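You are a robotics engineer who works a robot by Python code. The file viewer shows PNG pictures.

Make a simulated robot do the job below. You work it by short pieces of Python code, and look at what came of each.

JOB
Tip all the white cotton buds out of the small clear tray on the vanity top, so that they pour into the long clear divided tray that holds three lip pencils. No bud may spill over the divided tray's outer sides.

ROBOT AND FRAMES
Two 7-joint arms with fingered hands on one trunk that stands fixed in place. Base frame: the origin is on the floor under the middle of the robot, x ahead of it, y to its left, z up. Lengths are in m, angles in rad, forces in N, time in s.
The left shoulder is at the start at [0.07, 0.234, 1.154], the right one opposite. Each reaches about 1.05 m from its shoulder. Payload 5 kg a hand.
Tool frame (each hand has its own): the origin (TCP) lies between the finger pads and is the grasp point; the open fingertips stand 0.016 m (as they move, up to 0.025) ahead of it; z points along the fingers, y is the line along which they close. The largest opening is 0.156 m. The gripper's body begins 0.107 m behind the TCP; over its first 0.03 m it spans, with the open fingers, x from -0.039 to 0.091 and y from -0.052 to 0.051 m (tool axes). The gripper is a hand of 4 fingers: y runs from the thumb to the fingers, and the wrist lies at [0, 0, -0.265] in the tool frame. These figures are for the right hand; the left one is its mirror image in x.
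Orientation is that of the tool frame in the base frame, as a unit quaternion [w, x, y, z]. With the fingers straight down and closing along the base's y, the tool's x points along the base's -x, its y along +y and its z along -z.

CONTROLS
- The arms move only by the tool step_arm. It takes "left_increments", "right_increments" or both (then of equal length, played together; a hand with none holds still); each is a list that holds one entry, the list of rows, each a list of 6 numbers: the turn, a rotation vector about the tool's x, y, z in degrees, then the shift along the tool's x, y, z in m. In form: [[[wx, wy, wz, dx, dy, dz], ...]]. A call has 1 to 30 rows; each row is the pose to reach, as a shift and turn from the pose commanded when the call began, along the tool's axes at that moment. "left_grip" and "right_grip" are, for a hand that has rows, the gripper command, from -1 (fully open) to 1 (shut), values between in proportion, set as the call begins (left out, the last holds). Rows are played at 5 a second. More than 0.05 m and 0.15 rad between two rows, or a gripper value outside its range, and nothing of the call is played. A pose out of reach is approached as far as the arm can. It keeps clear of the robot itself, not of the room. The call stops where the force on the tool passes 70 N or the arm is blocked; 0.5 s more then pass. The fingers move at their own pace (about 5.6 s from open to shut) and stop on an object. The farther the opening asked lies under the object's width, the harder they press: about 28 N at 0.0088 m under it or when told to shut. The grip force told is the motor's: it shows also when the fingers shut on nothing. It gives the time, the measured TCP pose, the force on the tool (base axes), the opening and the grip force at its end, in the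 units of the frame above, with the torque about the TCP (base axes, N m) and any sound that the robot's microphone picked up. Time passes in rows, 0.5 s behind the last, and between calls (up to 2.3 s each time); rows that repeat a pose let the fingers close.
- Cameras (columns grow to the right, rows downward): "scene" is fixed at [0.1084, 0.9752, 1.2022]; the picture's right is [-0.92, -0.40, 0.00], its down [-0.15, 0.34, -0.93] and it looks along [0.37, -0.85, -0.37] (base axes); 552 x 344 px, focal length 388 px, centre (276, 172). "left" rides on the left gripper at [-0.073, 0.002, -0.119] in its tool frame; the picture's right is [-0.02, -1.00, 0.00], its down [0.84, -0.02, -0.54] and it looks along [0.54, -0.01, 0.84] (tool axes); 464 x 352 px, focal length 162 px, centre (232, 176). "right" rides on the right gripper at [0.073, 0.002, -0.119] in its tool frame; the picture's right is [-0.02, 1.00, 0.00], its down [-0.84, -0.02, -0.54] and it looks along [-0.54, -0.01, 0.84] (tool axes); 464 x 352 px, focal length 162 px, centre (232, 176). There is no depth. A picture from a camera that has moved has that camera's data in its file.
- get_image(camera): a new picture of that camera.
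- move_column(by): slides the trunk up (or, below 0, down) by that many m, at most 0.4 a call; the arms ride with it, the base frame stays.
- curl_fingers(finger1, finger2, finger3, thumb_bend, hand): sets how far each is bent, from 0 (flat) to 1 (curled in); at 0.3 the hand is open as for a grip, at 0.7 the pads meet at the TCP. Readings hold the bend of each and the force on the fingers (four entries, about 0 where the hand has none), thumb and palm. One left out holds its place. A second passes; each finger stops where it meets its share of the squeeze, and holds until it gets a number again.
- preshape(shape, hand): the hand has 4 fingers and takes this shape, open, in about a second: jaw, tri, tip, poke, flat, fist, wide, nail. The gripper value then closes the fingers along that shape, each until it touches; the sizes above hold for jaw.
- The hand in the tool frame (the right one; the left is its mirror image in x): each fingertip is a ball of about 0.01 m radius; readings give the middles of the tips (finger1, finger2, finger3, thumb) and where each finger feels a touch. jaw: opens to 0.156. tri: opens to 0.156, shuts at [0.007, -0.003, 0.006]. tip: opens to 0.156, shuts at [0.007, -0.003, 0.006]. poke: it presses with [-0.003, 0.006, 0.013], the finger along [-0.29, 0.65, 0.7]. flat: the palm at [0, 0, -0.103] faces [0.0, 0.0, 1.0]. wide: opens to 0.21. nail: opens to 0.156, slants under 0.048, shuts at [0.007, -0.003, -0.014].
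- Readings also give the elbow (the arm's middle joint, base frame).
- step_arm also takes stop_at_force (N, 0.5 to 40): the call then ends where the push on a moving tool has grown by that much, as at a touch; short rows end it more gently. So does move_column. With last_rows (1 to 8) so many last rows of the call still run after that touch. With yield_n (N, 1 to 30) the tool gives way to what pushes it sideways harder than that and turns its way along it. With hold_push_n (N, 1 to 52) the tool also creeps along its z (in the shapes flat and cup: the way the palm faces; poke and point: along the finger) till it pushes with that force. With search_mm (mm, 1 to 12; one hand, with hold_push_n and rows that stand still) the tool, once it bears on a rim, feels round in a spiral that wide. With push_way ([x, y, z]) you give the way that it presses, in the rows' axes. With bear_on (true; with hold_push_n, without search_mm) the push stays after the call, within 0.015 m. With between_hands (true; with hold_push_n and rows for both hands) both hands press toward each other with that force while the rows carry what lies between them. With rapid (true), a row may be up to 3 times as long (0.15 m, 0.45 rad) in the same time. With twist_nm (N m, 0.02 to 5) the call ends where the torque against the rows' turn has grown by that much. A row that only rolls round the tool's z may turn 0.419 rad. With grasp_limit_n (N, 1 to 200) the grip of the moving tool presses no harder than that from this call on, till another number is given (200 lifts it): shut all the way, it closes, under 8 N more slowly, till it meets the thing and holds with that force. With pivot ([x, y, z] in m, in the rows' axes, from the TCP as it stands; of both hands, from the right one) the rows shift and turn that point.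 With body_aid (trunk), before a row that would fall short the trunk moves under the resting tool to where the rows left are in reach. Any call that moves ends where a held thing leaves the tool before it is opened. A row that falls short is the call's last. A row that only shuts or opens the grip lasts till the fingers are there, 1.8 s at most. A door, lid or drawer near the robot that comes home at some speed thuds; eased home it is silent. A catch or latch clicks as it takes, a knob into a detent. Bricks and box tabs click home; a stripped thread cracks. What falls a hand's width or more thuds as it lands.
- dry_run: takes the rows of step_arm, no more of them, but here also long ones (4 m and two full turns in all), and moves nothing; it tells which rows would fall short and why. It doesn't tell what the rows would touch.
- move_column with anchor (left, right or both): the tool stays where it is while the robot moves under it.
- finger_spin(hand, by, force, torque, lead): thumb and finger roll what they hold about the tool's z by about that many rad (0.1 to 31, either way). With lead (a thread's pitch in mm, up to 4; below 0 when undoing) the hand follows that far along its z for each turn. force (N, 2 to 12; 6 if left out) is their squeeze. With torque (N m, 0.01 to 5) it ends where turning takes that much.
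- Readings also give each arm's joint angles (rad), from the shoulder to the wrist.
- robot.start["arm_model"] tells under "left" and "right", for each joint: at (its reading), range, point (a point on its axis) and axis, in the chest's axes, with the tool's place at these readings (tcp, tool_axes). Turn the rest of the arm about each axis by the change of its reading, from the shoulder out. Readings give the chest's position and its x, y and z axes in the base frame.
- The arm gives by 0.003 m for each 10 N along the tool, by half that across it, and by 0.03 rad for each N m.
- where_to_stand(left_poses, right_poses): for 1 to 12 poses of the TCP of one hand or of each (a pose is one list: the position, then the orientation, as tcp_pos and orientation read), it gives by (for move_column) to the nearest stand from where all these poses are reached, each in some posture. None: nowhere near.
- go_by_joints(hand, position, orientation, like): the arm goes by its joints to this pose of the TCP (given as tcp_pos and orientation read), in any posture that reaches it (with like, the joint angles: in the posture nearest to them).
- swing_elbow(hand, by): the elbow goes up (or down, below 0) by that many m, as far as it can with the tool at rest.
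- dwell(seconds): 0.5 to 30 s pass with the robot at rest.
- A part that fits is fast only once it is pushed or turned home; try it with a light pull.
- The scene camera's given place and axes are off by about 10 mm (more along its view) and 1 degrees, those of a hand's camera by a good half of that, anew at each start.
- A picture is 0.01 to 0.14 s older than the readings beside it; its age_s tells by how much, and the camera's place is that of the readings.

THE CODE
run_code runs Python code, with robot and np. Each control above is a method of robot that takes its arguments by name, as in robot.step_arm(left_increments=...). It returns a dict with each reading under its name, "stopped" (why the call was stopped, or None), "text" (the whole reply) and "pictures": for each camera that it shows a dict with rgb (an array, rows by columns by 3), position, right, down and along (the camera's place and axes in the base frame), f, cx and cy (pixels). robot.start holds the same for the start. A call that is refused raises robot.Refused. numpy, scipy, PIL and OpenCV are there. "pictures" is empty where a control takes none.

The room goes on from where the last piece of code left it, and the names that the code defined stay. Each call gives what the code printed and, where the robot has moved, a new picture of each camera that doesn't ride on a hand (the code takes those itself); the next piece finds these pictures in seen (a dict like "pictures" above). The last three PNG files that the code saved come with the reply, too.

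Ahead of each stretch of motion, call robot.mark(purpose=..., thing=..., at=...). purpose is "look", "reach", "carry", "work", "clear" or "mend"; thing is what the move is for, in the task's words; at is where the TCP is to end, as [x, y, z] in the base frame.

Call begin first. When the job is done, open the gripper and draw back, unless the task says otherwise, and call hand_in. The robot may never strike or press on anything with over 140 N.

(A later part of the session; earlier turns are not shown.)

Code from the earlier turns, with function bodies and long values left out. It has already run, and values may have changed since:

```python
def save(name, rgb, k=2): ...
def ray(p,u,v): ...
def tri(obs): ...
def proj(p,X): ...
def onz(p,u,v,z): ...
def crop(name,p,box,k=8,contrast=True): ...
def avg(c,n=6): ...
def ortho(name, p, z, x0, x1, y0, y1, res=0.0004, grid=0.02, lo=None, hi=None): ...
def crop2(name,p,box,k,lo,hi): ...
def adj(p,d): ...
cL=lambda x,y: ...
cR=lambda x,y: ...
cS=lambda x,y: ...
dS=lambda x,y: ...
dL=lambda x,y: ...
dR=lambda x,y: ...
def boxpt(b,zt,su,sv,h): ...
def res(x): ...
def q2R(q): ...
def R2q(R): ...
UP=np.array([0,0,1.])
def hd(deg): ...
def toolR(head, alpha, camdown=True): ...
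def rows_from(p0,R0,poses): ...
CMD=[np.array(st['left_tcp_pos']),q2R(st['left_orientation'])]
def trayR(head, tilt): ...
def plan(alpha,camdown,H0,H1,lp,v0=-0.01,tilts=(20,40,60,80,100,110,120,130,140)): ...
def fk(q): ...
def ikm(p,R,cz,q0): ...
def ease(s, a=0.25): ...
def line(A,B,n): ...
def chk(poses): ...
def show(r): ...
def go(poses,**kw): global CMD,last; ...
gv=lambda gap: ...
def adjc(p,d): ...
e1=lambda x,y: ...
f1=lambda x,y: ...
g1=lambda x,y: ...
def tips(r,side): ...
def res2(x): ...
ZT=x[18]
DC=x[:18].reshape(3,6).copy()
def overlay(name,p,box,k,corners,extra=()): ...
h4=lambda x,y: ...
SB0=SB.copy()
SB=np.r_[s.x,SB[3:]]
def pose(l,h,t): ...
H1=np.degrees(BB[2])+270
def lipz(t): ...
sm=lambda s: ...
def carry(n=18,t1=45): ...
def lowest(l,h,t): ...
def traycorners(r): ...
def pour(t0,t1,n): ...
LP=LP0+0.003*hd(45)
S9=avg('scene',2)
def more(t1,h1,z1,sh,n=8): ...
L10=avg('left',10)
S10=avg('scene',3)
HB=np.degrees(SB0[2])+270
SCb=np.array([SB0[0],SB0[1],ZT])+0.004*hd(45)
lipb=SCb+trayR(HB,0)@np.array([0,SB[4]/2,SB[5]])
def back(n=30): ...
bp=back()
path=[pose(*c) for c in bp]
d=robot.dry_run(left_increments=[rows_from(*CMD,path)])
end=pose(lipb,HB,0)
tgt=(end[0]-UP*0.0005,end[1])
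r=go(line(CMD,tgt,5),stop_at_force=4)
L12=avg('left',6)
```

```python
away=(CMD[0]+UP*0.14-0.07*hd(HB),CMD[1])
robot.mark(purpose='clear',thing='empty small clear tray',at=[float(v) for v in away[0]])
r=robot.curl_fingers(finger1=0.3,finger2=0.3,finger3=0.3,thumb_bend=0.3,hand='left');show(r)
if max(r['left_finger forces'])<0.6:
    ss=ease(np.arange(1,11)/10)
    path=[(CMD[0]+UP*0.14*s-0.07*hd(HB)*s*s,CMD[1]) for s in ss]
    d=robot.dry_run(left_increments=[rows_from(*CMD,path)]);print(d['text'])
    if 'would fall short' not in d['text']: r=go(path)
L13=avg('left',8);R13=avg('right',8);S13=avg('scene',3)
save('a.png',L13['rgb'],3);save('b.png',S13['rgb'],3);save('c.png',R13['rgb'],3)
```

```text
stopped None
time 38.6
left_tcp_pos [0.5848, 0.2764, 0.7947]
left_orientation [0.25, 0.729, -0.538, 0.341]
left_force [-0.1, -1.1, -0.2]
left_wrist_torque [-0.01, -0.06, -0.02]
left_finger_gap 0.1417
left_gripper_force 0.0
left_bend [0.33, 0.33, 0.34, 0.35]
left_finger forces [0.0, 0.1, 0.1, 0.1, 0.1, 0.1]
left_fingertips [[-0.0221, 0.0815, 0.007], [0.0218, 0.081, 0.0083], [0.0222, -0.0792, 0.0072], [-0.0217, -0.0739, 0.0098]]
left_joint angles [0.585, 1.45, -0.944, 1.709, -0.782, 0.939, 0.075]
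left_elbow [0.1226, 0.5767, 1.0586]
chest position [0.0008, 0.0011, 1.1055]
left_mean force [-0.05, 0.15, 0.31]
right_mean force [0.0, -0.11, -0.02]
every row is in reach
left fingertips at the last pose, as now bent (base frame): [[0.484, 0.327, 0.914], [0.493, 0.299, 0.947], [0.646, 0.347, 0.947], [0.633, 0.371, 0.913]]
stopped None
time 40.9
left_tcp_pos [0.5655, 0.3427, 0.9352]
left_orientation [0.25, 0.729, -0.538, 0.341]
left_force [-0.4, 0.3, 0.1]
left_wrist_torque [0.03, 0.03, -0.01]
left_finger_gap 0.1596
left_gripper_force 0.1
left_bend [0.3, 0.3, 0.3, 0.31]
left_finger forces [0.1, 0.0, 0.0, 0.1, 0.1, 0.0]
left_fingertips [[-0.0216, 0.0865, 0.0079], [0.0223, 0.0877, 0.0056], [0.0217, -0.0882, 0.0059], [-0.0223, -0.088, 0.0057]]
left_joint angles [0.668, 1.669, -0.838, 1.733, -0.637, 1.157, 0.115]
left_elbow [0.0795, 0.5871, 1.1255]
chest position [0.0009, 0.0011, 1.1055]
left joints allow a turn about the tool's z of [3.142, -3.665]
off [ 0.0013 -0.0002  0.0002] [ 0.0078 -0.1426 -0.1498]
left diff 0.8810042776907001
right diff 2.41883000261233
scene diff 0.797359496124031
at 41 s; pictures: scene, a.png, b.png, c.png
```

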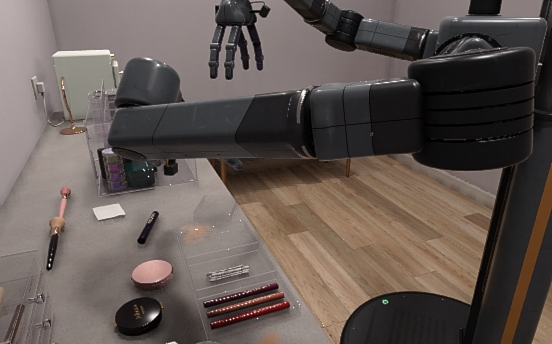

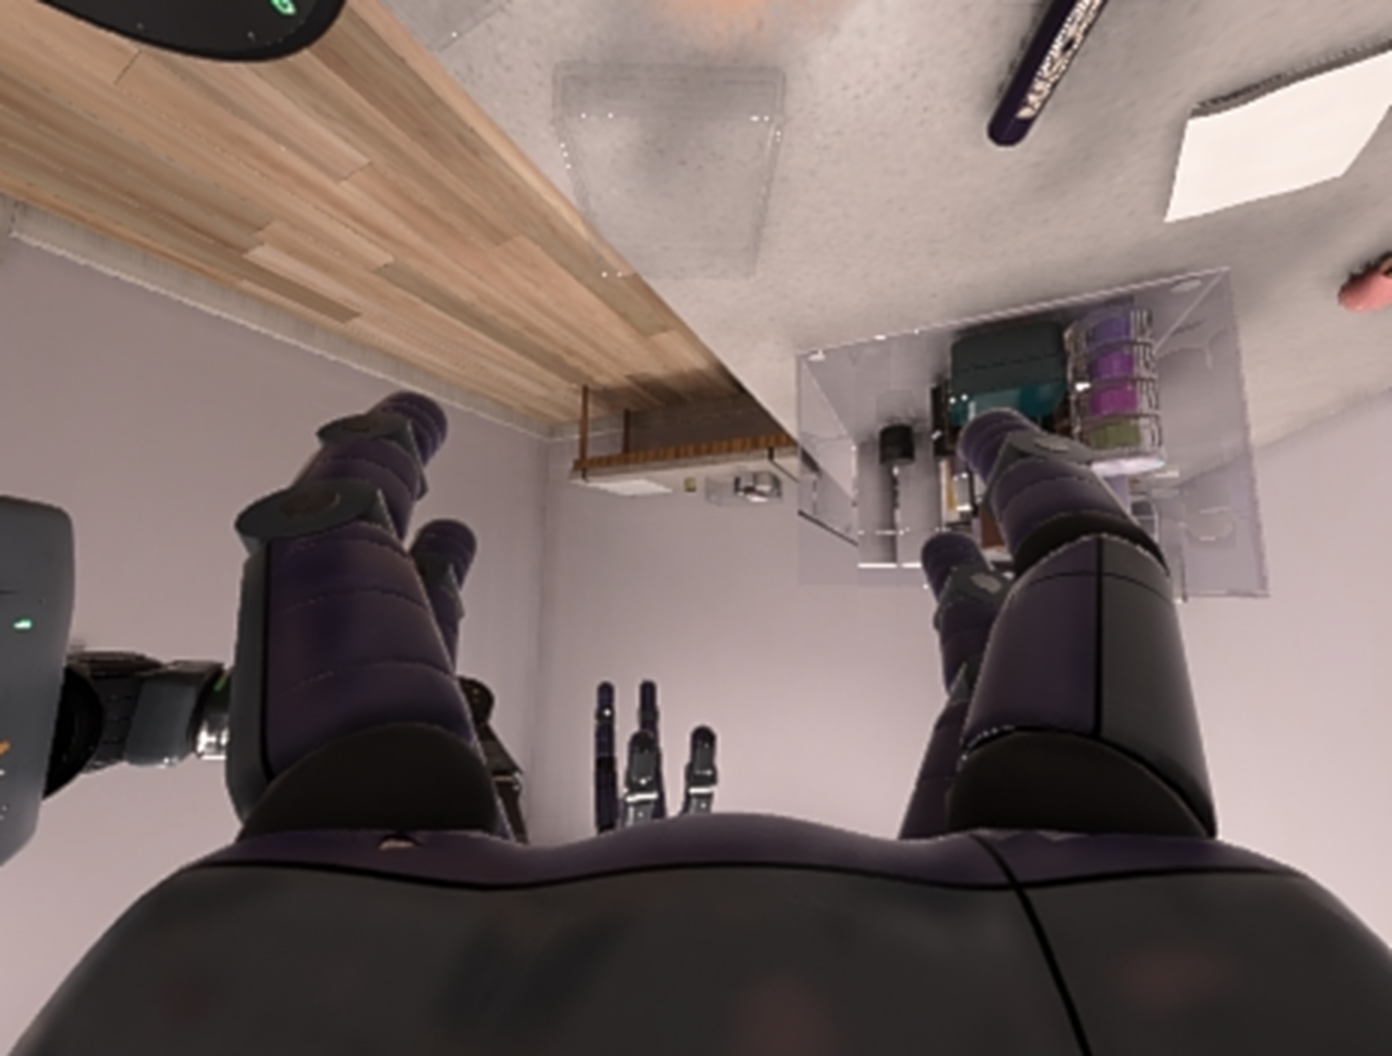

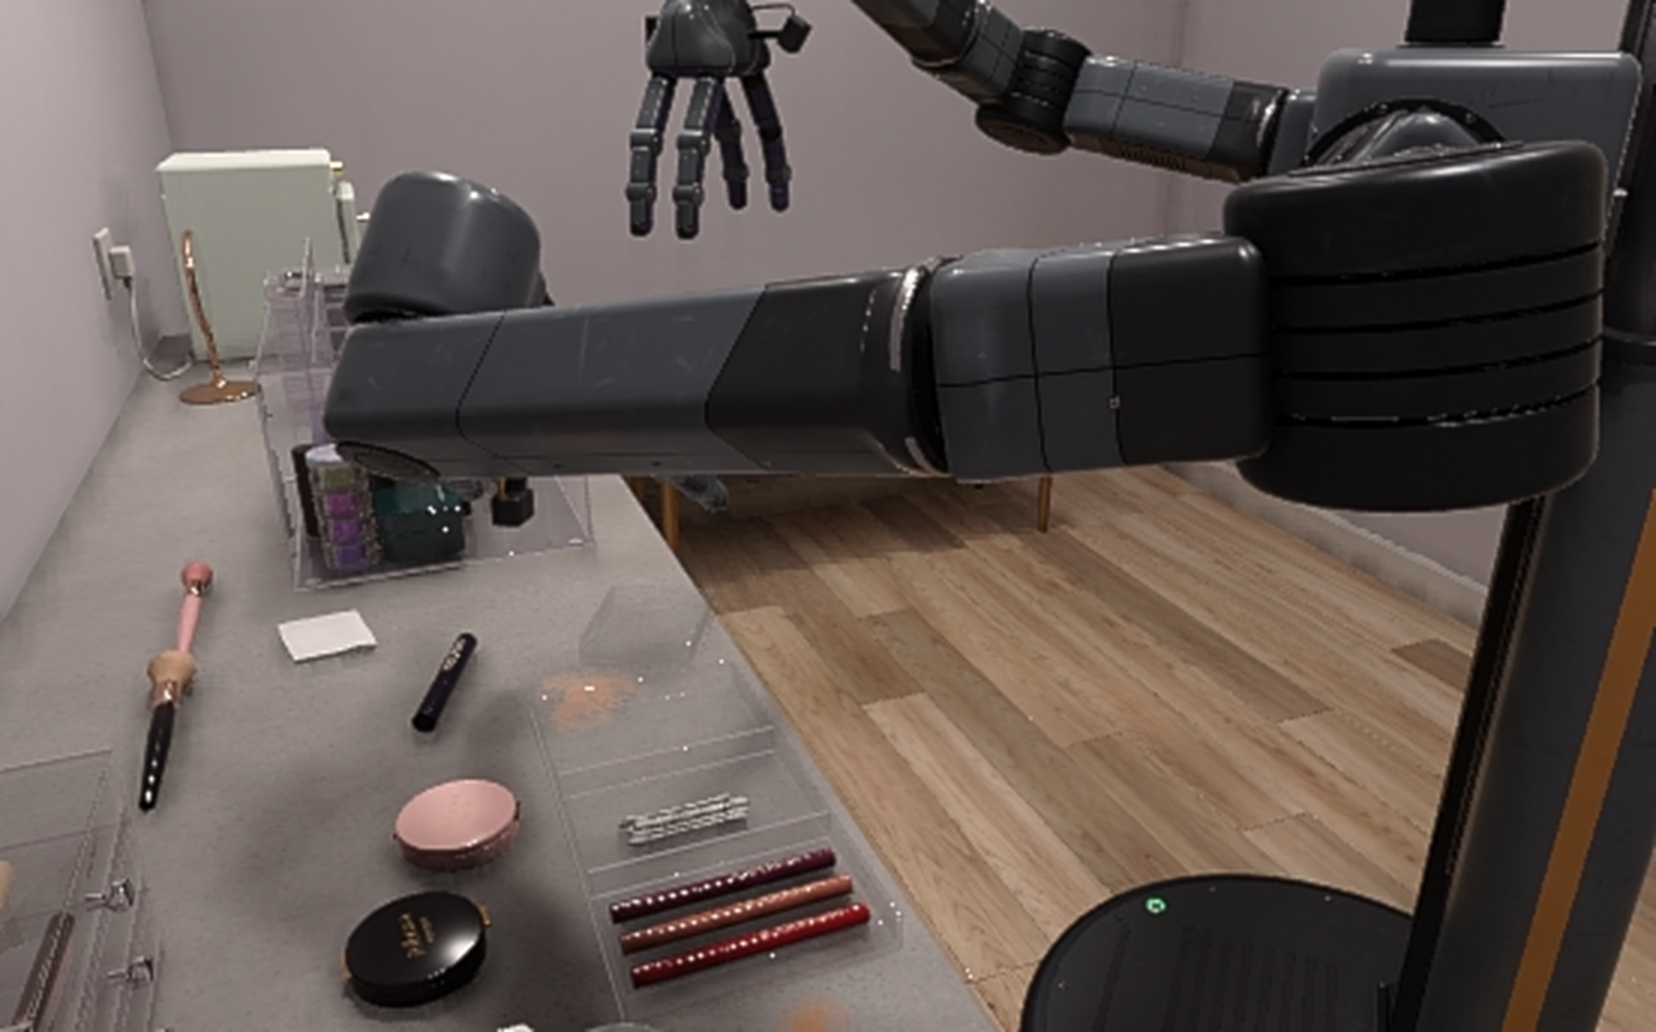

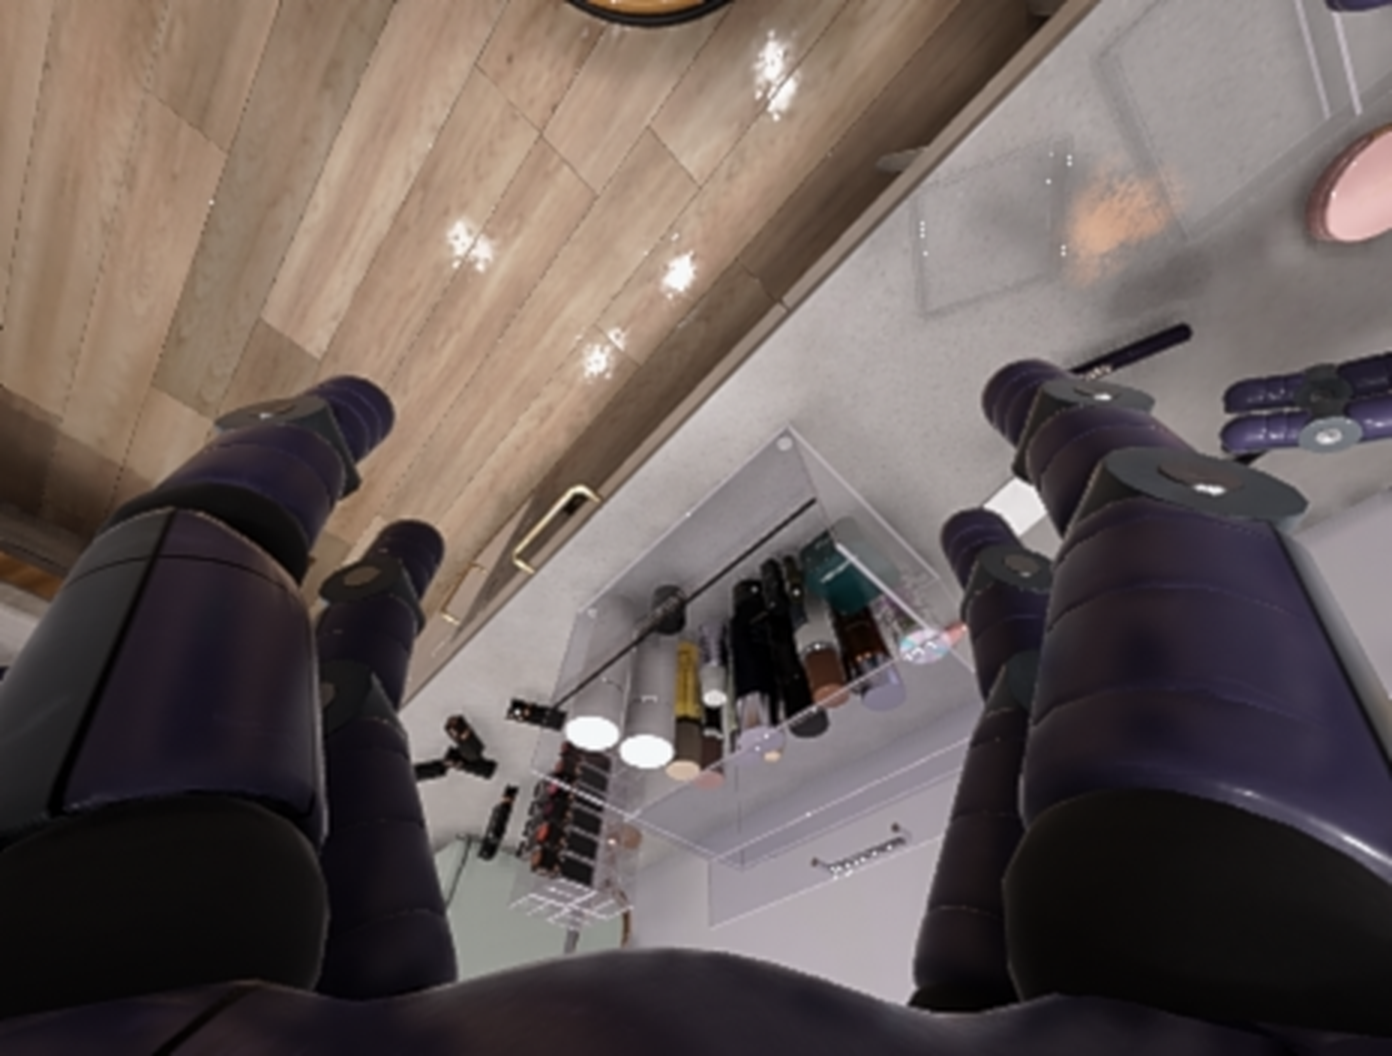

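Request:
hand_in()

```text
Handed in.
```

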